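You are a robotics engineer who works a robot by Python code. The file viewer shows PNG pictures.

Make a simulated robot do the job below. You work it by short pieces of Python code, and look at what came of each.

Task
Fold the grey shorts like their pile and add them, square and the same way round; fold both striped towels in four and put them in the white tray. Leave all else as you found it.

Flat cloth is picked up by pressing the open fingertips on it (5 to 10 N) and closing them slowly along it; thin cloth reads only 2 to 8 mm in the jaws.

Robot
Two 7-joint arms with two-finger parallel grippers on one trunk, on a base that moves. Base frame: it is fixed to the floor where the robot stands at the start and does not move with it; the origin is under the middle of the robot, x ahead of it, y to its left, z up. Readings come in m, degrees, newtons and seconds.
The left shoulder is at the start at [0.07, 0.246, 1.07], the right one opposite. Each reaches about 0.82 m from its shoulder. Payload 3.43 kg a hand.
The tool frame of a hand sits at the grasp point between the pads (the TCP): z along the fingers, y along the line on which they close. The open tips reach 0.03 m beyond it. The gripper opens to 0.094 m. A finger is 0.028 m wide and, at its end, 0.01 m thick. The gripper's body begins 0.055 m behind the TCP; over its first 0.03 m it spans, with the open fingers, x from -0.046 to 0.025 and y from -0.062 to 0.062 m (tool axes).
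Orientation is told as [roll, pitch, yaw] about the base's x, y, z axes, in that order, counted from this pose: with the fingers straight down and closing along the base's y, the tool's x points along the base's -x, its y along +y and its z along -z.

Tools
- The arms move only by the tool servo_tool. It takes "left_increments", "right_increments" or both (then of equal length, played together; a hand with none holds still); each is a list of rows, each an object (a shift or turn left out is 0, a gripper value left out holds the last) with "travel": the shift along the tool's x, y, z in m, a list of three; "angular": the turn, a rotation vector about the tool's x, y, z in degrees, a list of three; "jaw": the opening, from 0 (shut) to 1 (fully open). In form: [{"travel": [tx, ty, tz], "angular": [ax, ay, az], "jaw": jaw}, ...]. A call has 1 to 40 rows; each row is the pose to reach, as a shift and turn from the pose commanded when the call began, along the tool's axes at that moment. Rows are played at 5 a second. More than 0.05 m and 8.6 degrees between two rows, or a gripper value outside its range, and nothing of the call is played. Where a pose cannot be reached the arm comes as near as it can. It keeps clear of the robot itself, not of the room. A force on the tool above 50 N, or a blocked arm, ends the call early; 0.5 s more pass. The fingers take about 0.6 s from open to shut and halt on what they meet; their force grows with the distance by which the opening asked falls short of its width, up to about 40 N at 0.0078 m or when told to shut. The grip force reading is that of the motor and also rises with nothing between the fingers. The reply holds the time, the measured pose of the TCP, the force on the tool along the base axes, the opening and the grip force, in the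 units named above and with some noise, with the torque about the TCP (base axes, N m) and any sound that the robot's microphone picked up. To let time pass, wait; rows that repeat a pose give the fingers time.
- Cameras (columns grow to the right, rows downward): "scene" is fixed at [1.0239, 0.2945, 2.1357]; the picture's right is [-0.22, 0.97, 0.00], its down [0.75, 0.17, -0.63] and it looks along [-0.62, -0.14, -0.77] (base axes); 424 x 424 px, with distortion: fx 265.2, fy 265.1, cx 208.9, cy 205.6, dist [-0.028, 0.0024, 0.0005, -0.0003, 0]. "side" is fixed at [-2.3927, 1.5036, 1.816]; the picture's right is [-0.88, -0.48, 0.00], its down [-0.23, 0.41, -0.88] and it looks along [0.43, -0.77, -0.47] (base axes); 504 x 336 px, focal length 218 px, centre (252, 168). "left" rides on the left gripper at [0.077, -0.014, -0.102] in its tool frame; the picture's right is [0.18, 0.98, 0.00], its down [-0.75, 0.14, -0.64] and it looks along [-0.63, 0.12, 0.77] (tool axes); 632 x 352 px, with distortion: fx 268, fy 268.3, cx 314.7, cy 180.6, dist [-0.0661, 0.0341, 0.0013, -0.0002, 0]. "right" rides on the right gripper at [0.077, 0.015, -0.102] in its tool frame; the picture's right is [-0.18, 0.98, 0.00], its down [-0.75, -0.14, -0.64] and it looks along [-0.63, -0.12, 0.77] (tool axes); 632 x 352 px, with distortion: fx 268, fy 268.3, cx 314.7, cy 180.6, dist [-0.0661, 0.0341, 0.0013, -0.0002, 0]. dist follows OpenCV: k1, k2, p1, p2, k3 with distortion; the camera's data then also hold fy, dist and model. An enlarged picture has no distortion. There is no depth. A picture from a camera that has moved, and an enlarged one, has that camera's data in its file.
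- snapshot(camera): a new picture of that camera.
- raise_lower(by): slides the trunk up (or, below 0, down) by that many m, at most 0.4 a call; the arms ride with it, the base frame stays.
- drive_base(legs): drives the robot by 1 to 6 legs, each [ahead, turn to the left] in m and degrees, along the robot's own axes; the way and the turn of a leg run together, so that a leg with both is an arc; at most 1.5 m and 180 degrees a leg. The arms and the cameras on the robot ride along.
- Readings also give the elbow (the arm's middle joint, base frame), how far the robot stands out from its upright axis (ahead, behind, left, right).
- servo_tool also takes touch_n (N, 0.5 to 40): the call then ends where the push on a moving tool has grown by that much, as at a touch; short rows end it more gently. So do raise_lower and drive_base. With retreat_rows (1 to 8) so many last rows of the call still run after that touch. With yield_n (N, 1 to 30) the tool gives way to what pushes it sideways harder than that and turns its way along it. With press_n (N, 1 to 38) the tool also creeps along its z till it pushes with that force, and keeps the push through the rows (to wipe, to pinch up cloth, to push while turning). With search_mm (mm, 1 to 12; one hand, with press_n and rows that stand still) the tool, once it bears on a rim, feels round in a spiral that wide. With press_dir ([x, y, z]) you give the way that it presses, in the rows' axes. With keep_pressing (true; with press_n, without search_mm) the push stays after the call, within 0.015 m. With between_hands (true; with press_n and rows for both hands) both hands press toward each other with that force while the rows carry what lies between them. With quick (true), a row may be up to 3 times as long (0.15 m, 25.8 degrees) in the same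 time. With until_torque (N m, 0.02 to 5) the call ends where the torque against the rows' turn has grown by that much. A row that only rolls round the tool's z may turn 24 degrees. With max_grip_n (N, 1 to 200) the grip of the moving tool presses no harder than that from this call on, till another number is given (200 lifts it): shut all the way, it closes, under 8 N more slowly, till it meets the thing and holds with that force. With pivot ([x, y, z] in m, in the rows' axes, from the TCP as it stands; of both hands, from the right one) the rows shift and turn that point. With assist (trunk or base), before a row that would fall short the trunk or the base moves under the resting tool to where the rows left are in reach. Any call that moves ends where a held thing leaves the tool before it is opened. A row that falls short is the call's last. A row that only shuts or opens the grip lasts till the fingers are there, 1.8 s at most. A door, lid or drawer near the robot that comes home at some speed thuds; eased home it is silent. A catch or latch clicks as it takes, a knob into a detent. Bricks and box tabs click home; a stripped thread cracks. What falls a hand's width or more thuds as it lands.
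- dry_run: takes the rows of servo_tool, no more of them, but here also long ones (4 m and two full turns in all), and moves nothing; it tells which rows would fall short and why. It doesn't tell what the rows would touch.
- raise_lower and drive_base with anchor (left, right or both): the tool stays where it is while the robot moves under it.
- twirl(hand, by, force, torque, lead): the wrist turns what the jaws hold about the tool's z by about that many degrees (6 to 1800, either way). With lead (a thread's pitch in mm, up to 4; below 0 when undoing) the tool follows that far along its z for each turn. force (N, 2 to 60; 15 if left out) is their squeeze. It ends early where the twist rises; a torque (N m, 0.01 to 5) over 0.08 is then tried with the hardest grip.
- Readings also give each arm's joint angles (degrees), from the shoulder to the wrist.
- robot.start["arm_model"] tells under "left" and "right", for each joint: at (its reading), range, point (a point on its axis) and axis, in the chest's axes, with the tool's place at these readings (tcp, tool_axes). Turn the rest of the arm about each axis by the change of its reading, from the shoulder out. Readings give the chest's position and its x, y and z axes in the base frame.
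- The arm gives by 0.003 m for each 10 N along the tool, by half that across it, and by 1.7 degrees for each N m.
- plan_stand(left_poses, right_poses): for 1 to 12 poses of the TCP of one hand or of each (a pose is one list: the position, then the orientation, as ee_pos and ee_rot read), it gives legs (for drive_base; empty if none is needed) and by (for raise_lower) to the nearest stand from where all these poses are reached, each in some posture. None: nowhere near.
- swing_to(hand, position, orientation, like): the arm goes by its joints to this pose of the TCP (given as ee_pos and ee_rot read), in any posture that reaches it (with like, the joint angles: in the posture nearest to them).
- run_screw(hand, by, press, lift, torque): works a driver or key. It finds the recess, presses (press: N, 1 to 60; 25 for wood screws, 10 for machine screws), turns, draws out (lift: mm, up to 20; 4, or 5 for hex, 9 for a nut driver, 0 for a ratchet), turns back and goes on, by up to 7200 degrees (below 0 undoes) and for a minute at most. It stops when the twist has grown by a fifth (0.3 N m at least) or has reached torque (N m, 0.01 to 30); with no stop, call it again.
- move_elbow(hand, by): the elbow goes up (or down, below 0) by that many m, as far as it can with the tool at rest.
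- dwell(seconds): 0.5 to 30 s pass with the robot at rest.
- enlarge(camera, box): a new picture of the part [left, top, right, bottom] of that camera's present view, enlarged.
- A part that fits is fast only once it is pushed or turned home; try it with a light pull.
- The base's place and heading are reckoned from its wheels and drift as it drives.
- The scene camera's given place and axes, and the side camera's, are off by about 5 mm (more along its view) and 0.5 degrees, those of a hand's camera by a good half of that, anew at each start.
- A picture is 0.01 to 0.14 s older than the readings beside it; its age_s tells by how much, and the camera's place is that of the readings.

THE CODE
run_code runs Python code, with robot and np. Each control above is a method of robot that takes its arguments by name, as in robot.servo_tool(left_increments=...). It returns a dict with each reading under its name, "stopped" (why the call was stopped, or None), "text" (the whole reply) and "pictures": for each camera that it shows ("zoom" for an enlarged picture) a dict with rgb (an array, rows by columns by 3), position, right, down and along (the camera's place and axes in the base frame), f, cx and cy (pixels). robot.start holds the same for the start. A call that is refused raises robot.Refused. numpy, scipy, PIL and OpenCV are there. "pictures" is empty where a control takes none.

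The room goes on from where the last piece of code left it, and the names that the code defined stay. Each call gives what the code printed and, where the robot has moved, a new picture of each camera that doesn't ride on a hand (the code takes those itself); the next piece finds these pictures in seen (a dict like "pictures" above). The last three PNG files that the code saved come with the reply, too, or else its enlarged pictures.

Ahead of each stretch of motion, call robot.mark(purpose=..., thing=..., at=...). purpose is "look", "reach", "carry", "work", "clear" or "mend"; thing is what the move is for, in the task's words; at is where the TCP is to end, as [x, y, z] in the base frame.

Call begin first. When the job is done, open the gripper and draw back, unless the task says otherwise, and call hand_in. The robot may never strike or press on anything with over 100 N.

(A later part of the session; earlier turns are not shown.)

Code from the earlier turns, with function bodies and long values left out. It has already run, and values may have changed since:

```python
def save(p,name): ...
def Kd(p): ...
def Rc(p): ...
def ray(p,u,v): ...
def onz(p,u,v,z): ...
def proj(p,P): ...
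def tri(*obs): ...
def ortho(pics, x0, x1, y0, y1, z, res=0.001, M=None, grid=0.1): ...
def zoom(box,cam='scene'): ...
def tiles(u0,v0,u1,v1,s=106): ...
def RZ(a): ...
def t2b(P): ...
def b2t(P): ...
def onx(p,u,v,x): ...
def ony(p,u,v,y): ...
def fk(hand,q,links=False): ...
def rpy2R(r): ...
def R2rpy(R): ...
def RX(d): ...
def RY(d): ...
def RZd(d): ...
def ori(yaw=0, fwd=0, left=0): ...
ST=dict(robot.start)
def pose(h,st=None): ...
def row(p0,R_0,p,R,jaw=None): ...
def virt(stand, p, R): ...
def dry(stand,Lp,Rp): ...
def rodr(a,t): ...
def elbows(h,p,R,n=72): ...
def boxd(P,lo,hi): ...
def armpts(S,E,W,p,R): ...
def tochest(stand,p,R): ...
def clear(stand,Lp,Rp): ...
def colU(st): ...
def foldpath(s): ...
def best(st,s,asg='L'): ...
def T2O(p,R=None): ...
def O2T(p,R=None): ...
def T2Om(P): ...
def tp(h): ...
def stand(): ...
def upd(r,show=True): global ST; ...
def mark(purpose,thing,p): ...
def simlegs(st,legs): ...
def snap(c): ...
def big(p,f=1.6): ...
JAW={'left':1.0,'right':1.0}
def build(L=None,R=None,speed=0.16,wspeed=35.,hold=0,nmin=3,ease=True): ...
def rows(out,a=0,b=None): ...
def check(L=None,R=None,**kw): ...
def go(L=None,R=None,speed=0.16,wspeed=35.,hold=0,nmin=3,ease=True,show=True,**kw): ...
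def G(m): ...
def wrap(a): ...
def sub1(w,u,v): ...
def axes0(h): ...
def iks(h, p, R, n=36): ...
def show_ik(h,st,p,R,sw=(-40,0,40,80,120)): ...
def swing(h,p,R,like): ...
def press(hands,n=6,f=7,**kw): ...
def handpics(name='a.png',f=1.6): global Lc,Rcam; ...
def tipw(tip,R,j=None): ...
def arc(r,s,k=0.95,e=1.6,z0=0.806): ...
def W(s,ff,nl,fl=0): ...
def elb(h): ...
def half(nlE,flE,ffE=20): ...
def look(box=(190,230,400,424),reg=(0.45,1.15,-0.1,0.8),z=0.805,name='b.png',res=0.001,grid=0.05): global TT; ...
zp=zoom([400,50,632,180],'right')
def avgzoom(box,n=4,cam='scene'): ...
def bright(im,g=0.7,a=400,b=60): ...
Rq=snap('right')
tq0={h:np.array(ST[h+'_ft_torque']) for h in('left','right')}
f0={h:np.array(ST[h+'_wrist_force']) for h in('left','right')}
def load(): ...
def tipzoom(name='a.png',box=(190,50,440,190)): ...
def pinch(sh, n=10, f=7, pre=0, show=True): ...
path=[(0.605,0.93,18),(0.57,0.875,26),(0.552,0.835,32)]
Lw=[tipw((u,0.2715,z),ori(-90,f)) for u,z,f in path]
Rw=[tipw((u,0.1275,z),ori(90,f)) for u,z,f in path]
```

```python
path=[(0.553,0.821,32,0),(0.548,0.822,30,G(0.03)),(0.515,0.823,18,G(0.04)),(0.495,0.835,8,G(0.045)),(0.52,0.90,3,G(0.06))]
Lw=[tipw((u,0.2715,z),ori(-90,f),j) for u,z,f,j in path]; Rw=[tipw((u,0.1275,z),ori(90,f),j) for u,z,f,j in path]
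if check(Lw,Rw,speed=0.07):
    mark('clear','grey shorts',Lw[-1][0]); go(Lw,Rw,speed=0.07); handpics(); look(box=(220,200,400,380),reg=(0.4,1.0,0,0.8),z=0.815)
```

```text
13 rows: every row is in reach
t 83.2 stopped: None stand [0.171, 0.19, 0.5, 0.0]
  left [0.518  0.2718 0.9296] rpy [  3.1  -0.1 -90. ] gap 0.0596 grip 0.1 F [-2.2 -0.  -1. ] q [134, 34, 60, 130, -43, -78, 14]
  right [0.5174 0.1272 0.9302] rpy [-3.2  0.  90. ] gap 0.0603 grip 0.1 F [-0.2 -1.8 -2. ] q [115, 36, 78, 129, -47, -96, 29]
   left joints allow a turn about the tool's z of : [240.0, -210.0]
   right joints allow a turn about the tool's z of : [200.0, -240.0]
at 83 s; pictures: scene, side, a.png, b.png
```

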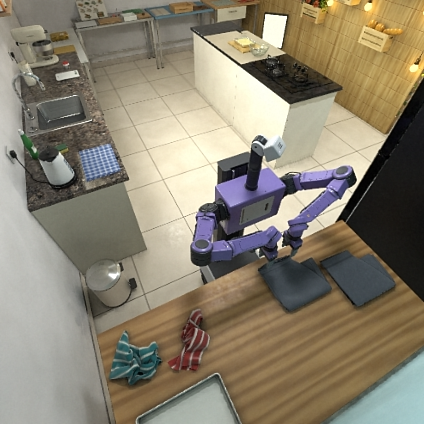

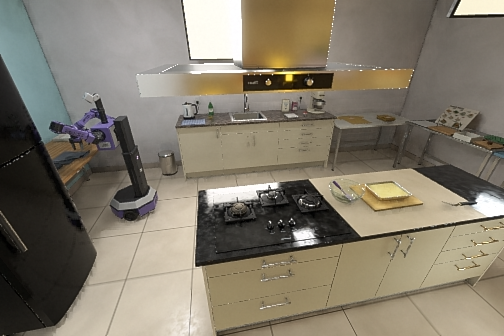

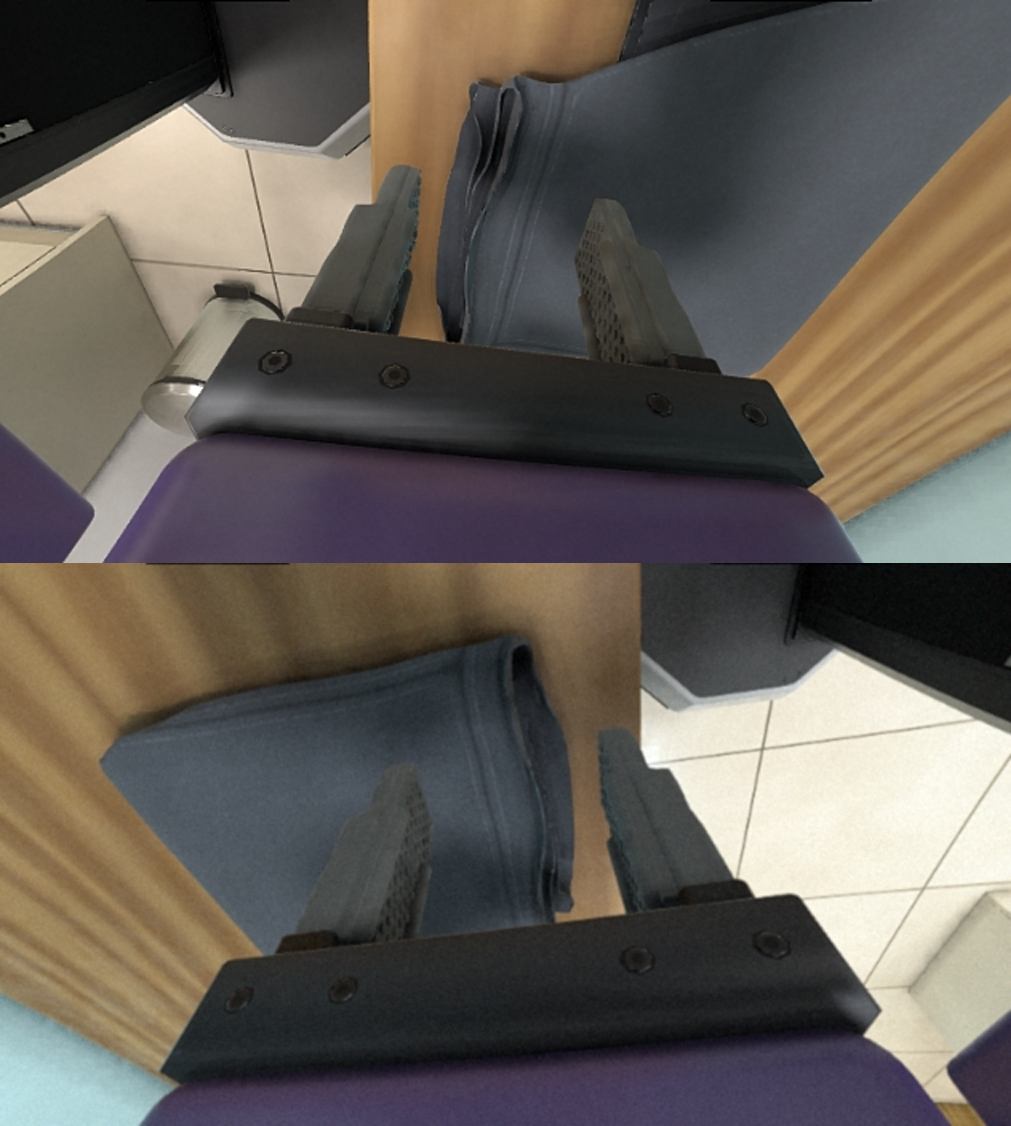

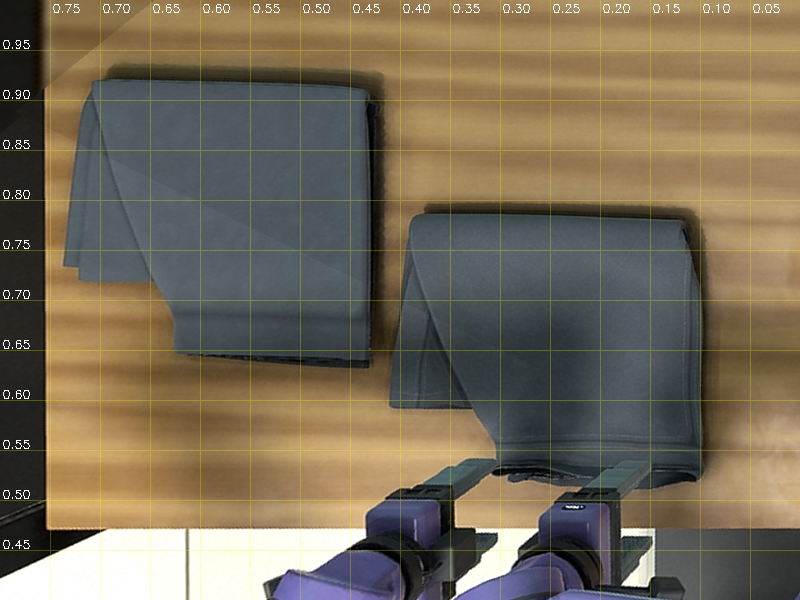

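```python
X,e=tri((zp,72/1.8,490/1.8),(Rq,465/1.6,(765-563)/1.6)); print('top item corner',O2T(X),e)
X,e=tri((zp,103/1.8,325/1.8),(Rq,471/1.6,(720-563)/1.6)); print('low item corner',O2T(X),e)
print(O2T(onz(Rq,765/1.6,(664-563)/1.6,0.83)),O2T(onz(Rq,843/1.6,(722-563)/1.6,0.82)))
Lw=[tipw((0.65,0.32,0.895),ori(-90,-3),G(0.066)),tipw((0.742,0.357,0.865),ori(-90,-9),G(0.066))]
Rw=[tipw((0.65,0.143,0.895),ori(90,-3),G(0.066)),tipw((0.737,0.155,0.865),ori(90,-9),G(0.066))]
if check(Lw,Rw):
    mark('reach','grey shorts',[0.745,0.255,0.84]); go(Lw,Rw); handpics()
    save(np.hstack([bright(ortho([Lc],0.6,0.85,0.2,0.5,0.815,0.0005,T2Om,0.02)),bright(ortho([Rcam],0.6,0.85,0.03,0.33,0.815,0.0005,T2Om,0.02))]),'b.png')
```

```text
top item corner [0.6279 0.4322 0.8219] [np.float64(0.0004460046580912334), np.float64(0.0004460046580912165)]
low item corner [0.6151 0.445  0.8051] [np.float64(0.00014643218693804807), np.float64(0.00014643218693799538)]
[0.6318 0.6196 0.83  ] [0.71   0.7343 0.82  ]
10 rows: every row is in reach
t 85.8 stopped: None stand [0.171, 0.19, 0.5, -0.0]
  left [0.7465 0.3564 0.8944] rpy [ -9.    0.  -90.2] gap 0.0658 grip 0.1 F [-1.8 -0.2 -1.3] q [111, 24, 58, 71, -28, -100, -23]
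  right [0.742  0.1552 0.8941] rpy [ 9.4  0.3 90.2] gap 0.0664 grip 0.0 F [-0.6 -1.5 -2.5] q [98, 10, 78, 60, -34, -111, -6]
   left joints allow a turn about the tool's z of : [190.0, -240.0]
   right joints allow a turn about the tool's z of : [210.0, -200.0]
at 86 s; pictures: scene, side, a.png, b.png
```

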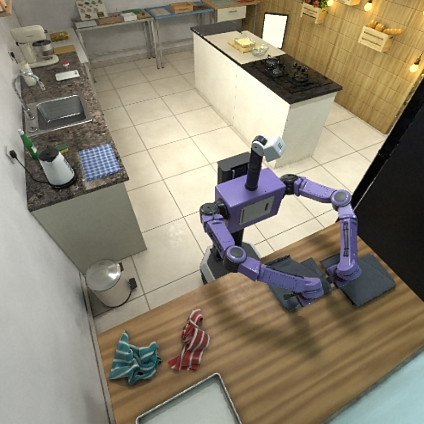

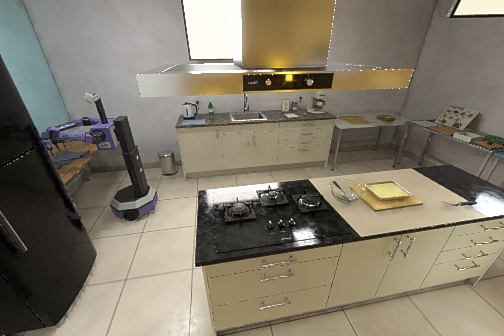

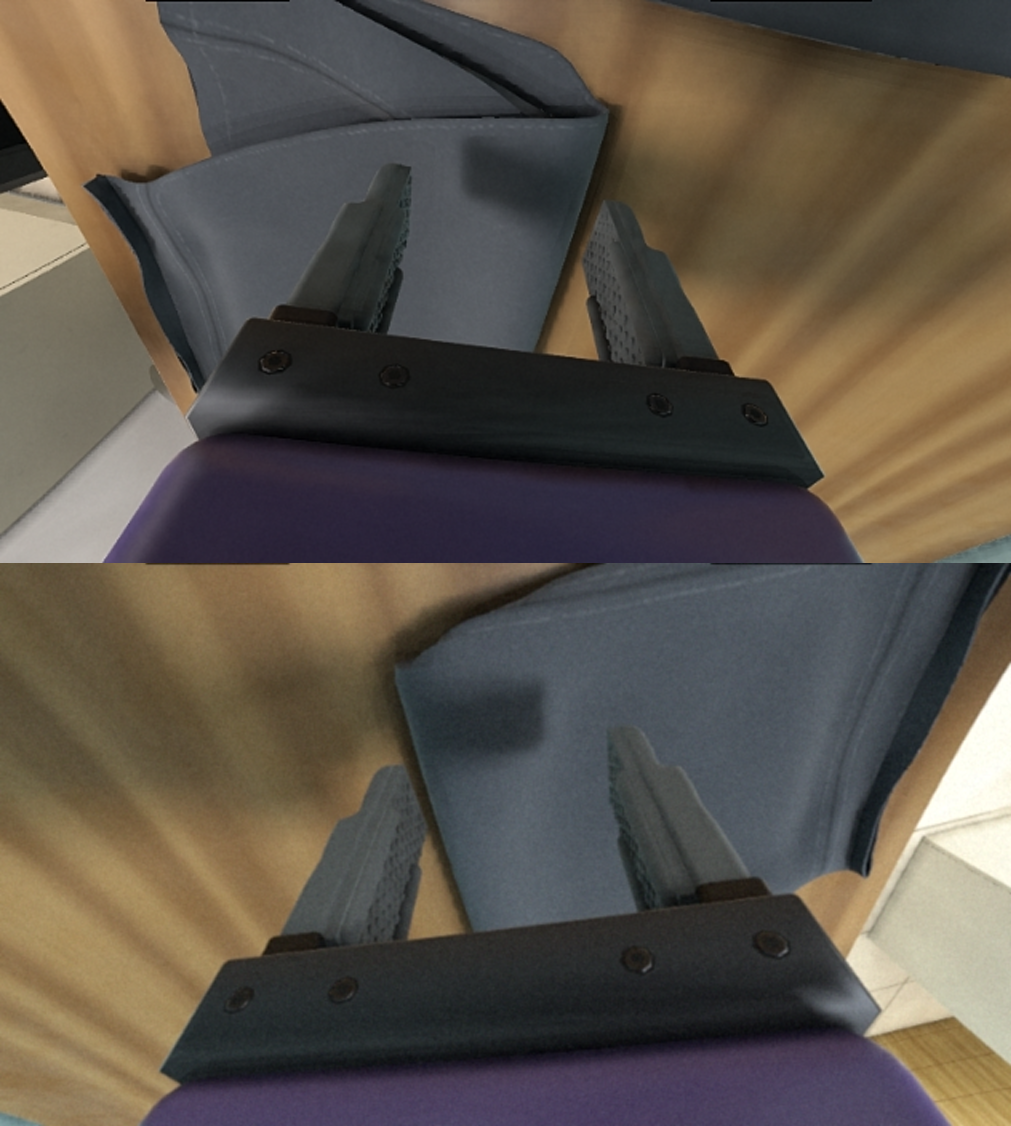

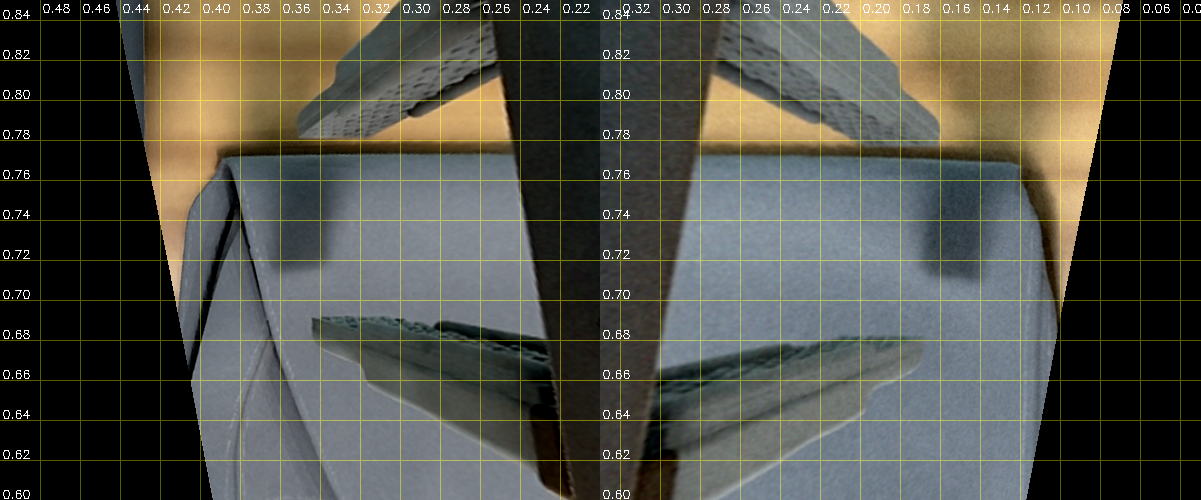

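```python
def zero():
    global tq0,f0
    tq0={h:np.array(ST[h+'_ft_torque']) for h in('left','right')}; f0={h:np.array(ST[h+'_wrist_force']) for h in('left','right')}
zero()
go([tipw((0.746,0.353,0.813),ori(-90,-9))],[tipw((0.743,0.155,0.813),ori(90,-9))],speed=0.06,show=False)
press(['left','right'],7,8); load()
mark('work','grey shorts',[0.73,0.255,0.84])
pinch({'left':(-0.02,0,0),'right':(-0.02,0,0)},n=11,f=8); load(); tipzoom()
```

```text
t 89.4 stopped: None stand [0.171, 0.19, 0.5, -0.0]
  left [0.7498 0.3535 0.8369] rpy [ -8.    0.  -89.5] gap 0.0659 grip 0.8 F [1.2 3.1 7.4] q [105, 23, 56, 70, -33, -91, -26]
  right [0.7465 0.1554 0.8352] rpy [ 7.8  0.1 89.7] gap 0.0664 grip 0.0 F [ 0.1 -3.3  8.9] q [92, 9, 77, 58, -43, -103, -10]
   left_mean force : [-1.0, 1.42, 4.99]
   right_mean force : [1.71, -1.67, 4.88]
   left joints allow a turn about the tool's z of : [160.0, -240.0]
   right joints allow a turn about the tool's z of : [220.0, -180.0]
left dF [3.0709 3.303  8.7   ] dT [-0.0757 -0.2993  0.11  ] tip [0.7456 0.3535 0.8072]
right dF [ 0.6886 -1.8482 11.4   ] dT [-0.0665 -0.3197  0.01  ] tip [0.7424 0.1554 0.8055]
t 92.4 stopped: None stand [0.171, 0.19, 0.6, -0.0]
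  left [0.729  0.3518 0.8399] rpy [ -9.3  -0.5 -89.6] gap 0.0115 grip 40.0 F [-1.1 -3.1  8.8] q [108, 25, 55, 76, -33, -90, -24]
  right [0.727  0.1558 0.8387] rpy [ 8.3 -0.4 89.8] gap 0.0134 grip 39.8 F [3.1 0.8 8.5] q [94, 12, 76, 66, -42, -102, -7]
   left_mean force : [1.33, -2.99, 9.89]
   right_mean force : [2.03, 2.89, 9.04]
   left joints allow a turn about the tool's z of : [190.0, -240.0]
   right joints allow a turn about the tool's z of : [220.0, -190.0]
left dF [ 0.7273 -2.9105 10.1   ] dT [-0.1702  0.2028  0.    ] tip [0.7242 0.3515 0.8103]
right dF [ 3.6722  2.2988 11.    ] dT [ 0.0063  0.0078 -0.03  ] tip [0.7226 0.156  0.809 ]
at 92 s; pictures: scene, side, a.png
```

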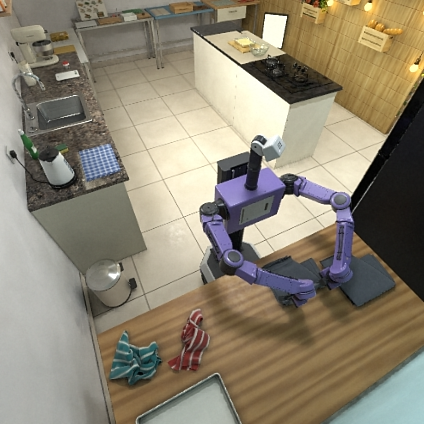

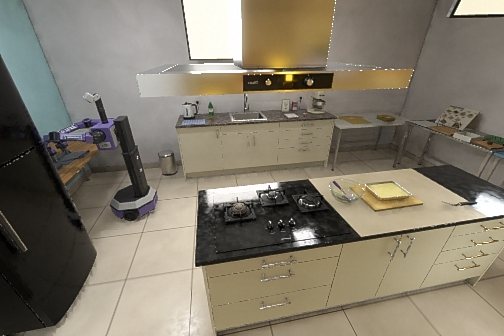

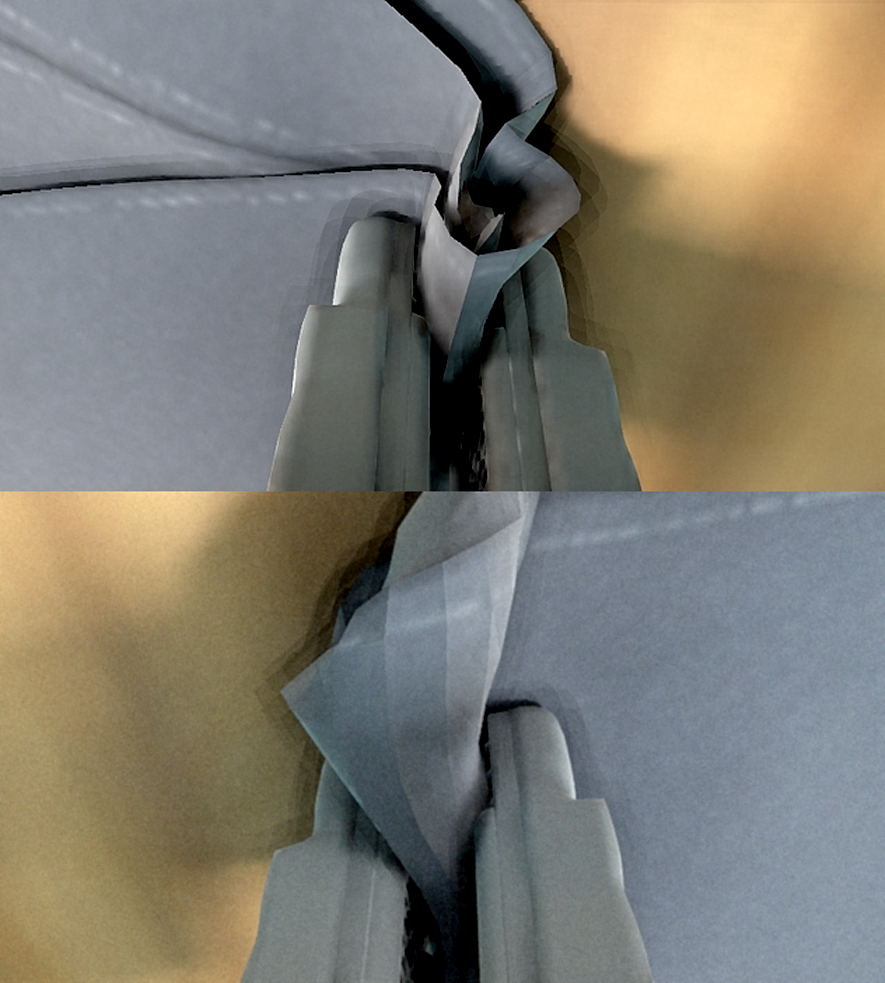

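```python
def restand(p,R,sa,sb):
    # the pose that, riding from stand sa to stand sb, becomes (p,R)
    M=RZd(sa[2]-sb[2]); return M@(np.array(p)-np.array([sb[0],sb[1],0]))+np.array([sa[0],sa[1],0]),M@R
sa=stand(); sb=(0.37,0.29,25)
Ls=tipw((0.605,0.668,1.08),ori(-90,0)); Rs=tipw((0.603,0.472,1.08),ori(90,0))
Le=restand(Ls[0],Ls[1],sa,sb); Re=restand(Rs[0],Rs[1],sa,sb); print(Le[0],Re[0])
path=[(0.715,0.84,-8),(0.675,0.92,-4),(0.60,1.0,0),(0.545,1.055,0)]
Lw=[tipw((u,0.352,z),ori(-90,f)) for u,z,f in path]+[Le]; Rw=[tipw((u-0.002,0.156,z),ori(90,f)) for u,z,f in path]+[Re]
if check(Lw,Rw,speed=0.13):
    mark('carry','grey shorts',[0.86,0.57,0.86]); go(Lw,Rw,speed=0.13); handpics(); save(bright(big(zoom([230,190,390,350]),2)),'b.png'); print(elb('left'),elb('right'))
```

```text
[0.5412 0.4372 1.11  ] [0.4584 0.2595 1.11  ]
20 rows: every row is in reach
t 97.1 stopped: None stand [0.171, 0.19, 0.5, 0.0]
  left [0.5411 0.4378 1.1048] rpy [   0.1    0.4 -114.4] gap 0.0109 grip 38.7 F [-2.5 -0.8 -2.9] q [156, 61, 57, 118, -8, -126, -19]
  right [0.4598 0.2594 1.1051] rpy [ 0.4  0.3 65.8] gap 0.0097 grip 39.8 F [ 0.6 -0.6 -3.2] q [144, 9, 82, 101, -5, -102, 51]
   left joints allow a turn about the tool's z of : [190.0, -200.0]
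   right joints allow a turn about the tool's z of : [140.0, -290.0]
[0.152 0.485 0.144] [ 0.242 -0.265  0.234]
at 98 s; pictures: scene, side, a.png, b.png
```

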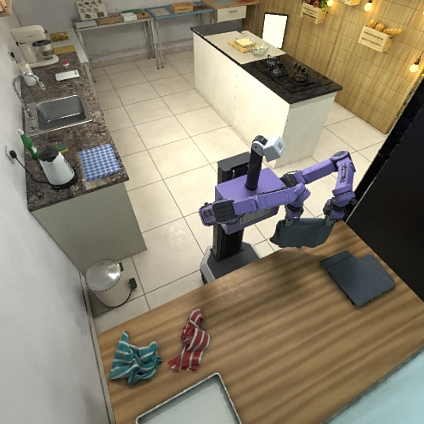

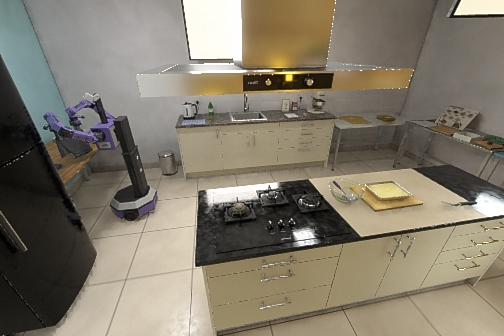

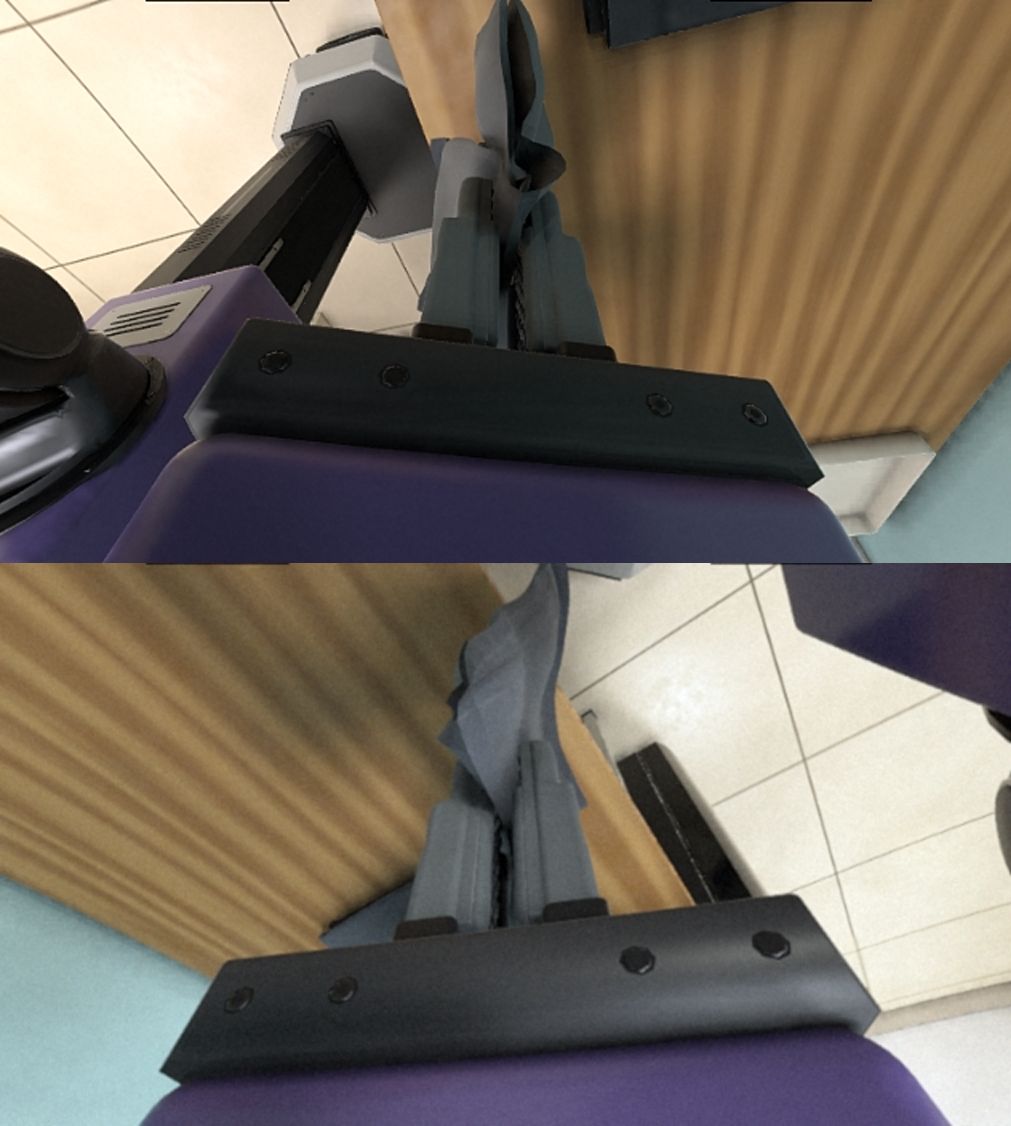

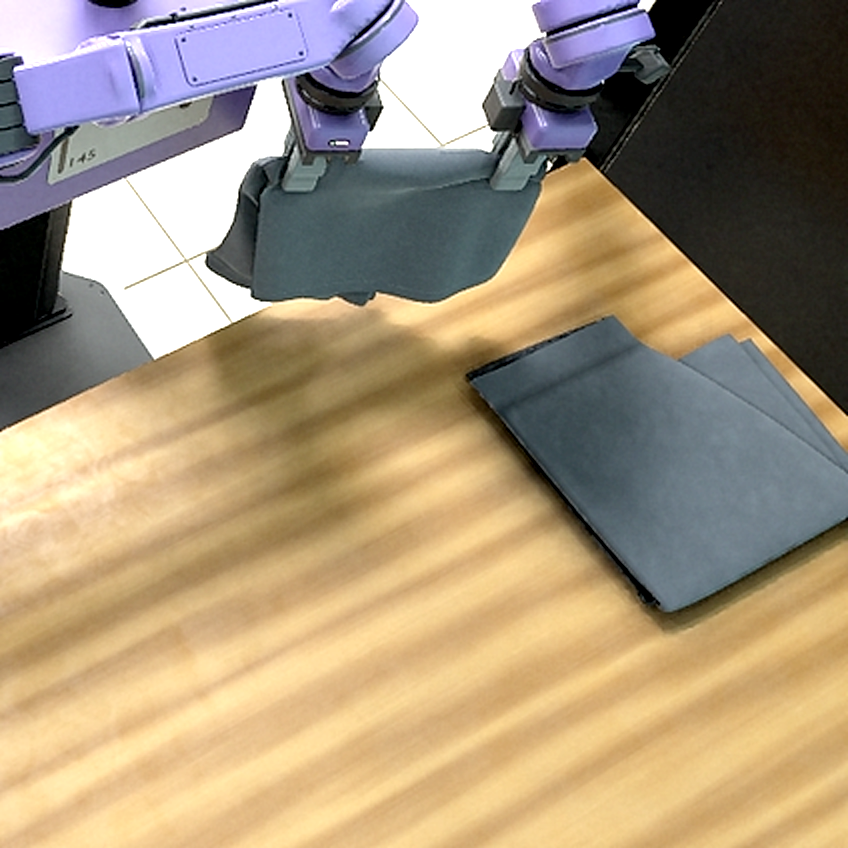

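```python
legs=[[0,24.0],[0.219,0]]; print(simlegs(stand(),legs))
mark('carry','grey shorts',[0.86,0.57,0.86])
upd(robot.drive_base(legs=legs)); handpics()
save(np.hstack([bright(ortho([p],0.5,1.0,0.35,0.85,0.822,0.001,T2Om,0.05)) for p in(Lc,Rcam)]),'b.png')
save(bright(big(zoom([280,190,424,334]),2)),'c.png')
```

```text
(np.float64(0.37028151832196426), np.float64(0.2808178201417161), np.float64(24.500000000000025))
t 101.3 stopped: None stand [0.37, 0.281, 24.2, 0.0]
  left [0.608  0.659  1.1039] rpy [  0.    0.4 -90.8] gap 0.0108 grip 37.7 F [-2.6 -1.4 -1.7] q [156, 60, 57, 118, -8, -126, -19]
  right [0.6058 0.4637 1.1046] rpy [ 0.4  0.4 89.5] gap 0.0095 grip 39.8 F [ 0.5  0.1 -2.8] q [144, 9, 82, 101, -4, -102, 51]
at 102 s; pictures: scene, side, a.png, b.png, c.png
```

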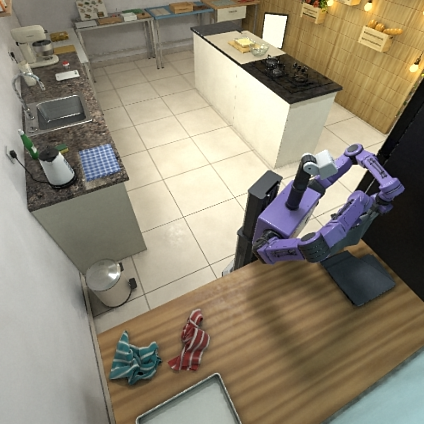

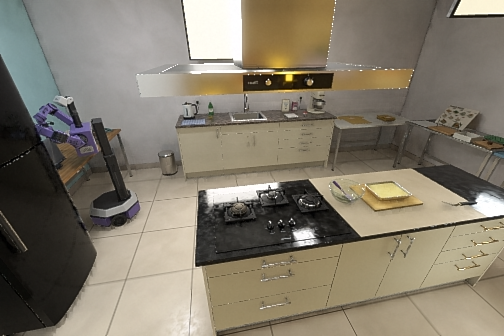

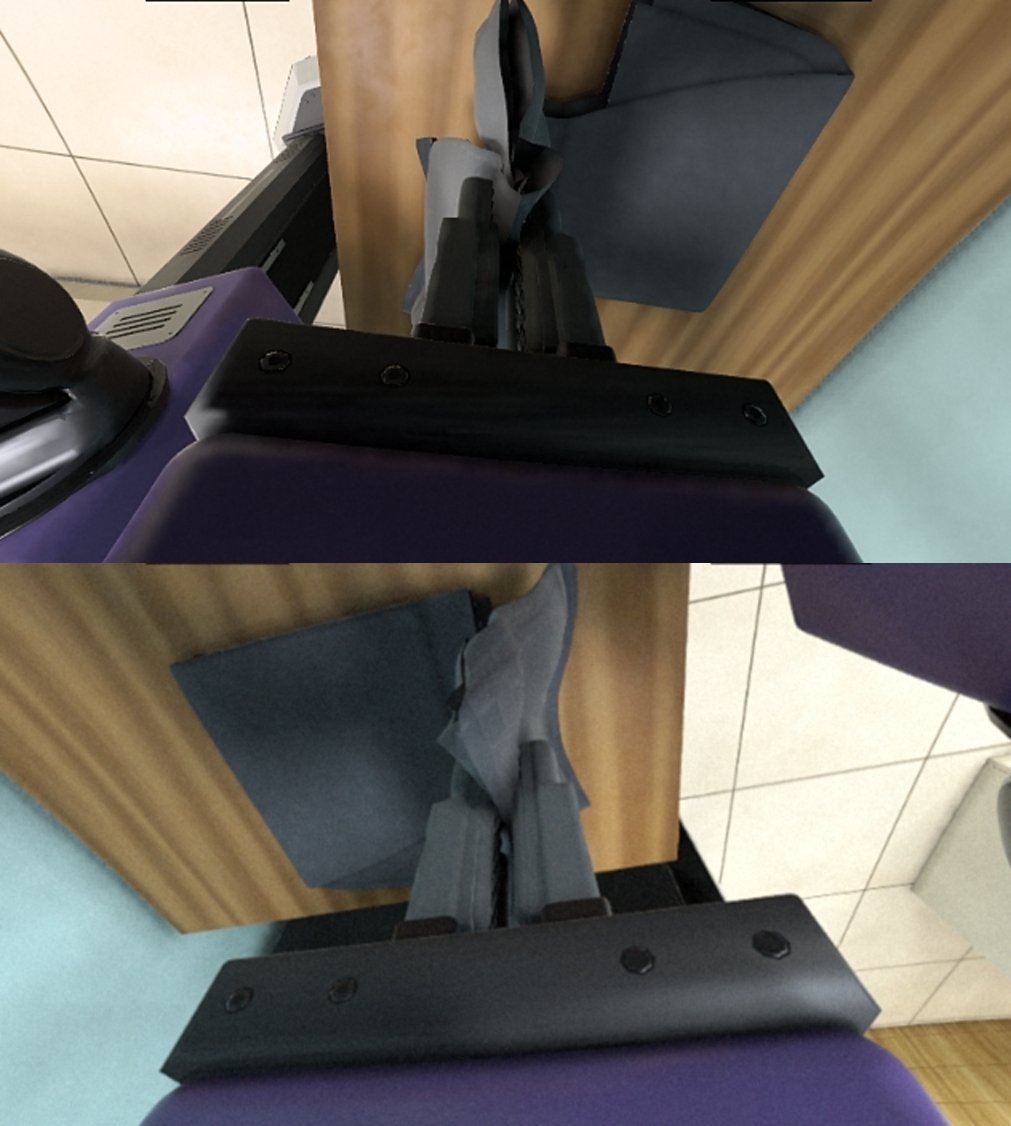

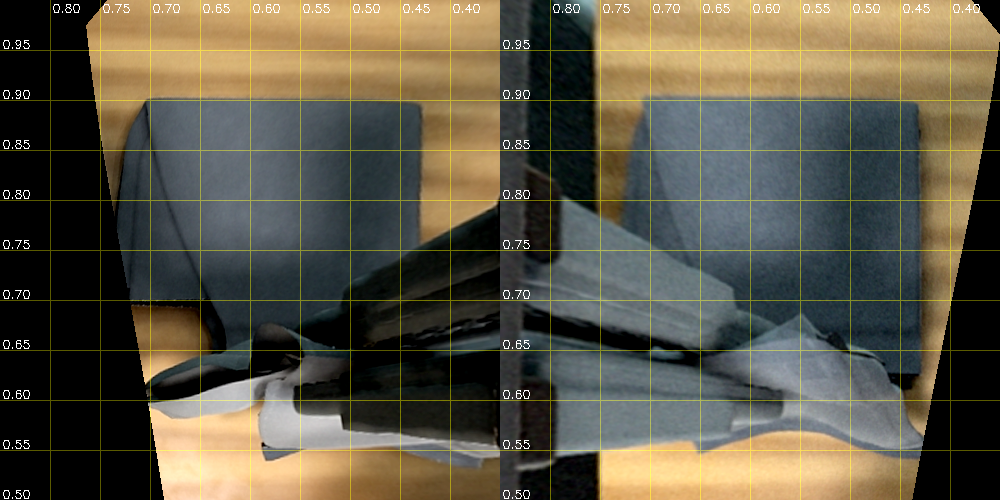

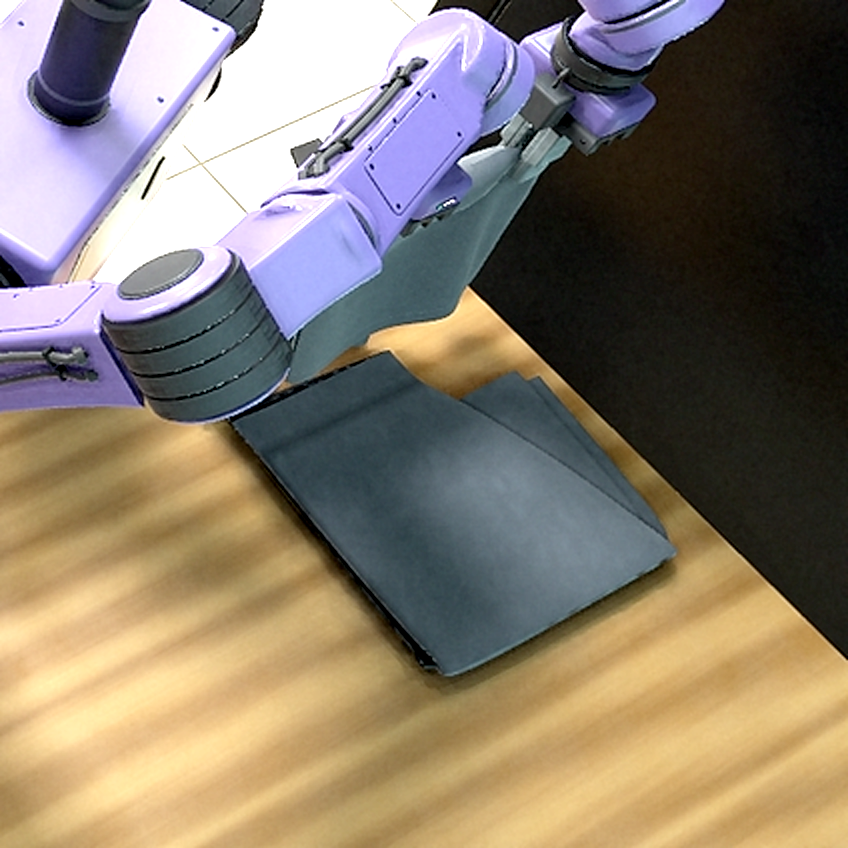

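```python
path=[(0.645,1.045,-2),(0.69,0.98,-6),(0.77,0.905,-12),(0.83,0.862,-17),(0.852,0.846,-18)]
Lw=[tipw((u+0.001,0.667,z),ori(-90,f)) for u,z,f in path]; Rw=[tipw((u-0.002,0.471,z),ori(90,f)) for u,z,f in path]
if check(Lw,Rw,speed=0.1):
    mark('carry','grey shorts',[0.86,0.57,0.875]); go(Lw,Rw,speed=0.1); handpics(); print(elb('left')); look(box=(290,210,424,344),reg=(0.5,1.0,0.3,0.85),z=0.83)
```

```text
20 rows: every row is in reach
t 109.1 stopped: None stand [0.37, 0.281, 24.2, 0.001]
  left [0.8599 0.6663 0.8769] rpy [-17.6   0.  -90.1] gap 0.0106 grip 37.1 F [-4.5 -2.   0.9] q [102, 8, 57, 44, -18, -117, -46]
  right [0.857  0.4704 0.8767] rpy [17.9 -0.2 90. ] gap 0.0097 grip 40.0 F [-2.5 -0.3  0.3] q [103, 15, 67, 72, -24, -97, 12]
   left joints allow a turn about the tool's z of : [160.0, -240.0]
   right joints allow a turn about the tool's z of : [200.0, -230.0]
[0.356 0.263 0.042]
at 109 s; pictures: scene, side, a.png, b.png
```

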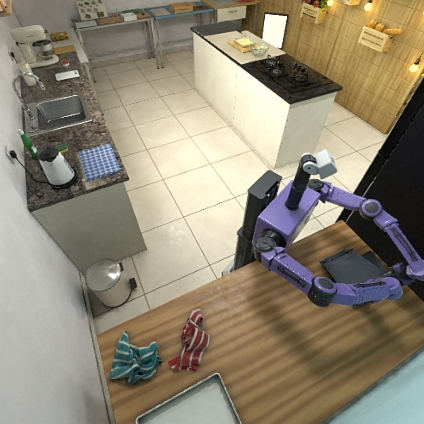

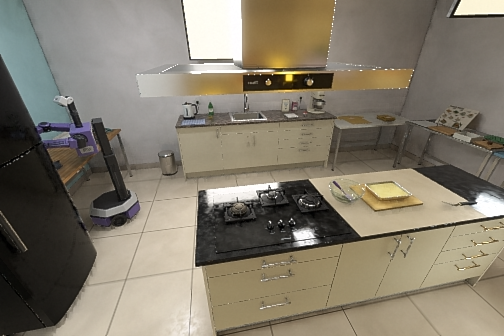

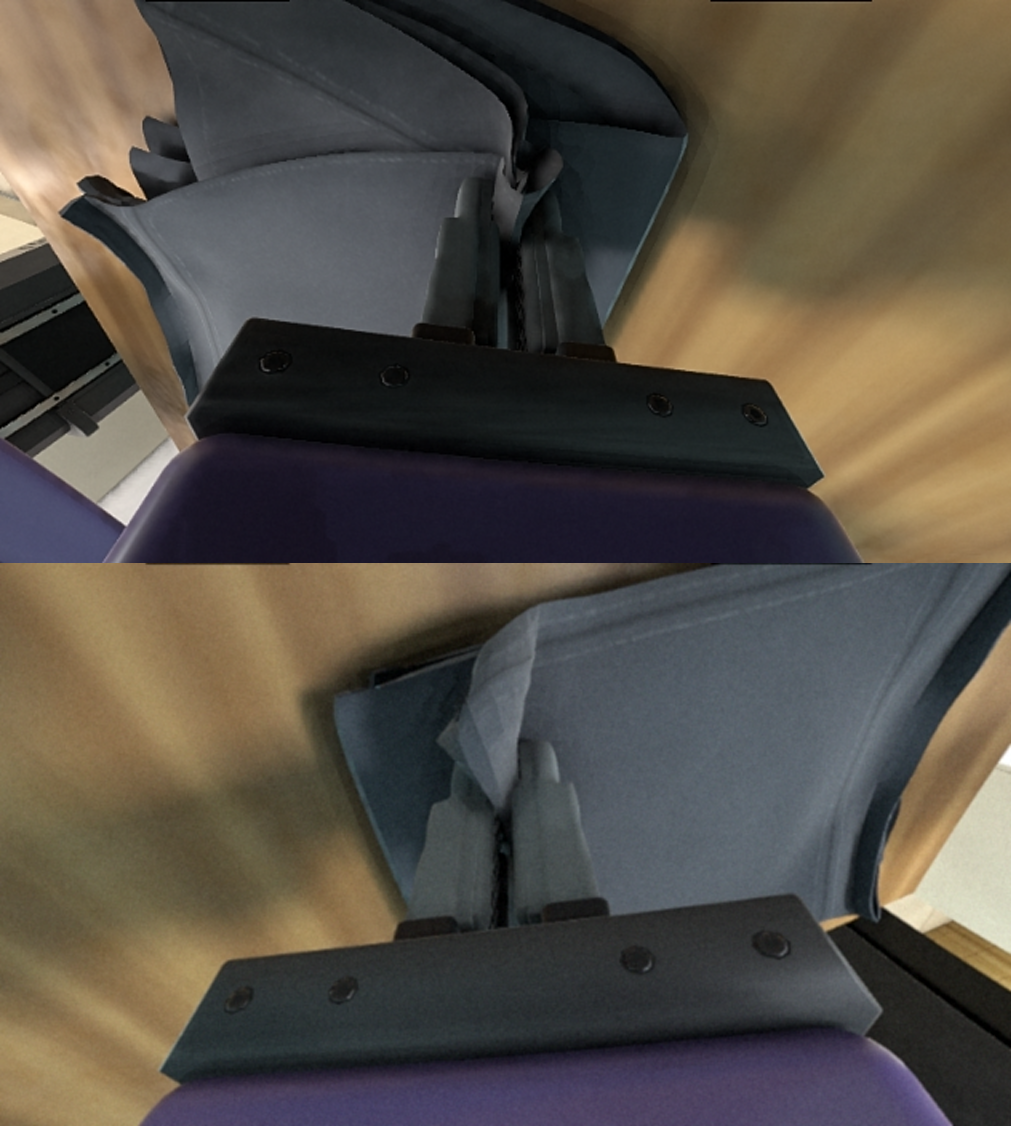

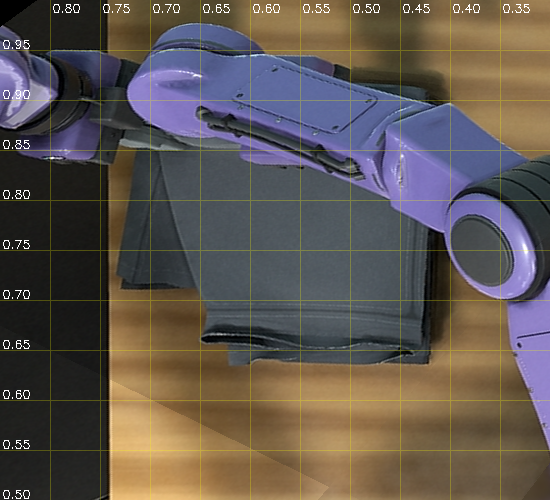

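```python
path=[(0.857,0.843,-18,0),(0.861,0.846,-16,G(0.04)),(0.89,0.851,-8,G(0.05)),(0.905,0.868,0,G(0.055)),(0.89,0.93,5,G(0.055))]
Lw=[tipw((u+0.001,0.664,z),ori(-90,f),j) for u,z,f,j in path]; Rw=[tipw((u-0.002,0.468,z),ori(90,f),j) for u,z,f,j in path]
if check(Lw,Rw,speed=0.07):
    mark('clear','grey shorts',Lw[-1][0]); go(Lw,Rw,speed=0.07); handpics()
    save(np.hstack([bright(ortho([p],0.55,1.0,0.35,0.8,0.838,0.0008,T2Om,0.05)) for p in(Lc,Rcam)]),'b.png')
```

```text
13 rows: every row is in reach
t 112.2 stopped: None stand [0.37, 0.281, 24.2, 0.0]
  left [0.8898 0.6638 0.9585] rpy [  4.8   0.2 -90.1] gap 0.055 grip 0.0 F [-1.6 -0.5 -1.5] q [114, 19, 61, 64, -33, -94, -50]
  right [0.8869 0.468  0.9581] rpy [-4.9  0.3 89.8] gap 0.0546 grip 0.2 F [-0.1 -1.4 -2.1] q [118, 15, 64, 81, -36, -94, 20]
   left joints allow a turn about the tool's z of : [140.0, -260.0]
   right joints allow a turn about the tool's z of : [190.0, -230.0]
at 112 s; pictures: scene, side, a.png, b.png
```

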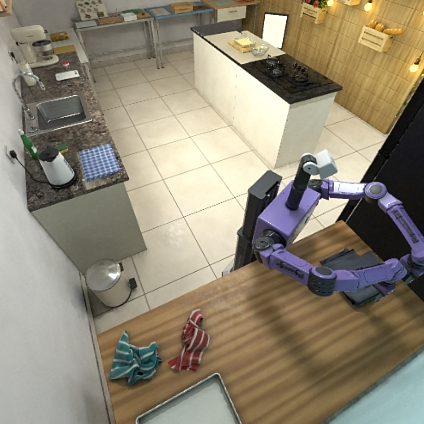

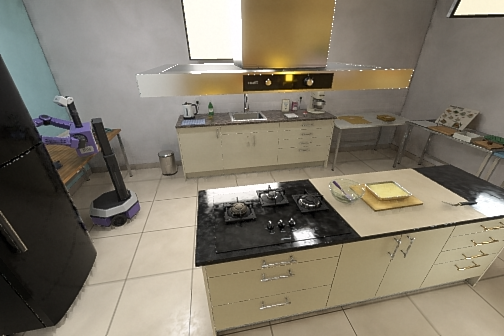

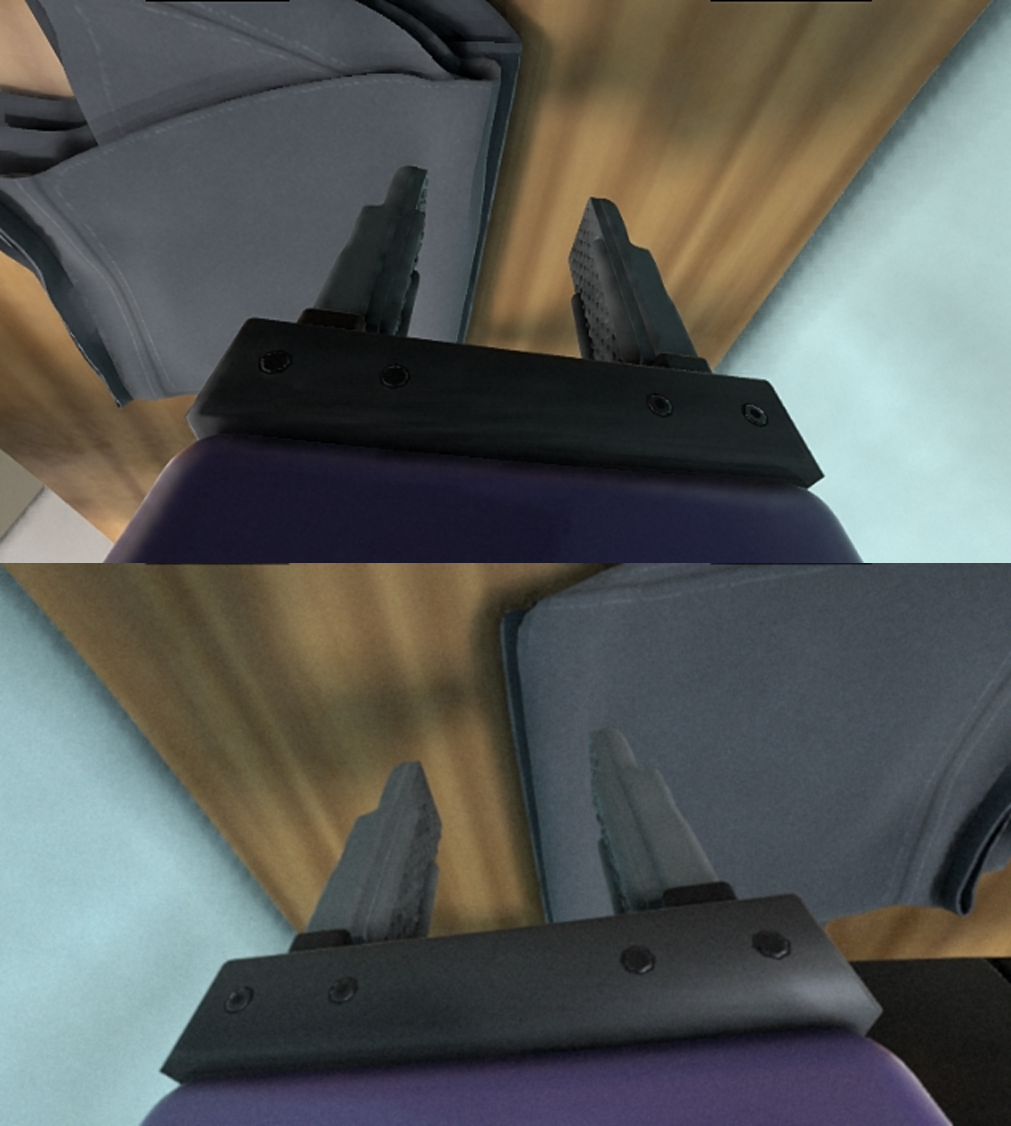

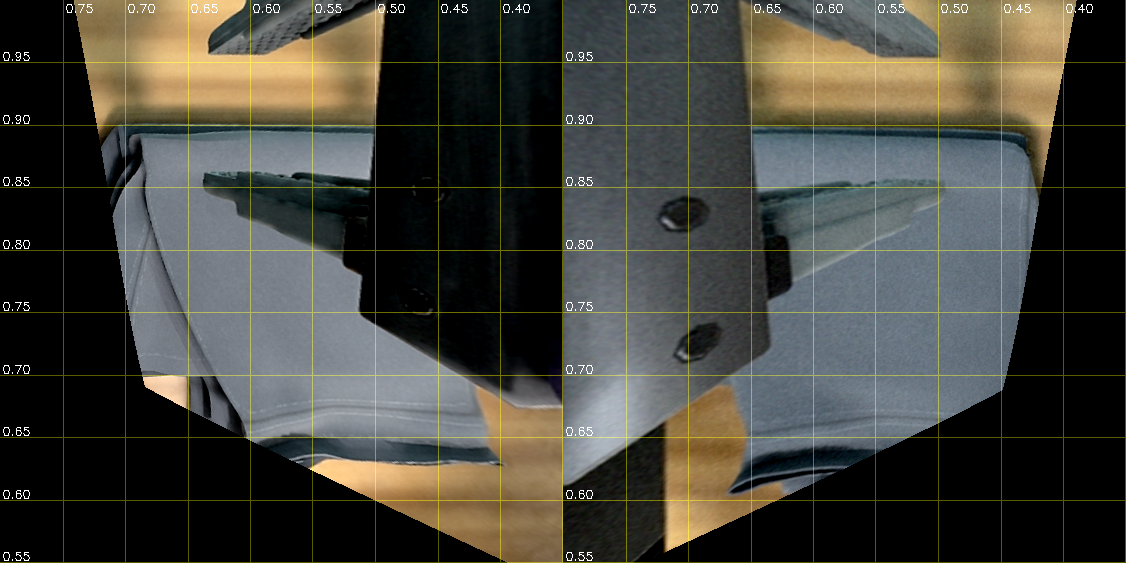

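```python
zr=avgzoom([155,303,226,374],6); zt=avgzoom([100,322,171,393],6)
save(bright(big(zr,2.4),0.75,330,20),'a.png'); save(bright(big(zt,2.4),0.75,330,20),'b.png')
save(ortho([snap('scene'),zoom([90,280,250,424]),zr,zt],0.45,0.95,-0.8,-0.15,0.81,0.0006,t2b,0.05),'c.png')
```

```text
at 112 s; pictures: a.png, b.png, c.png
```

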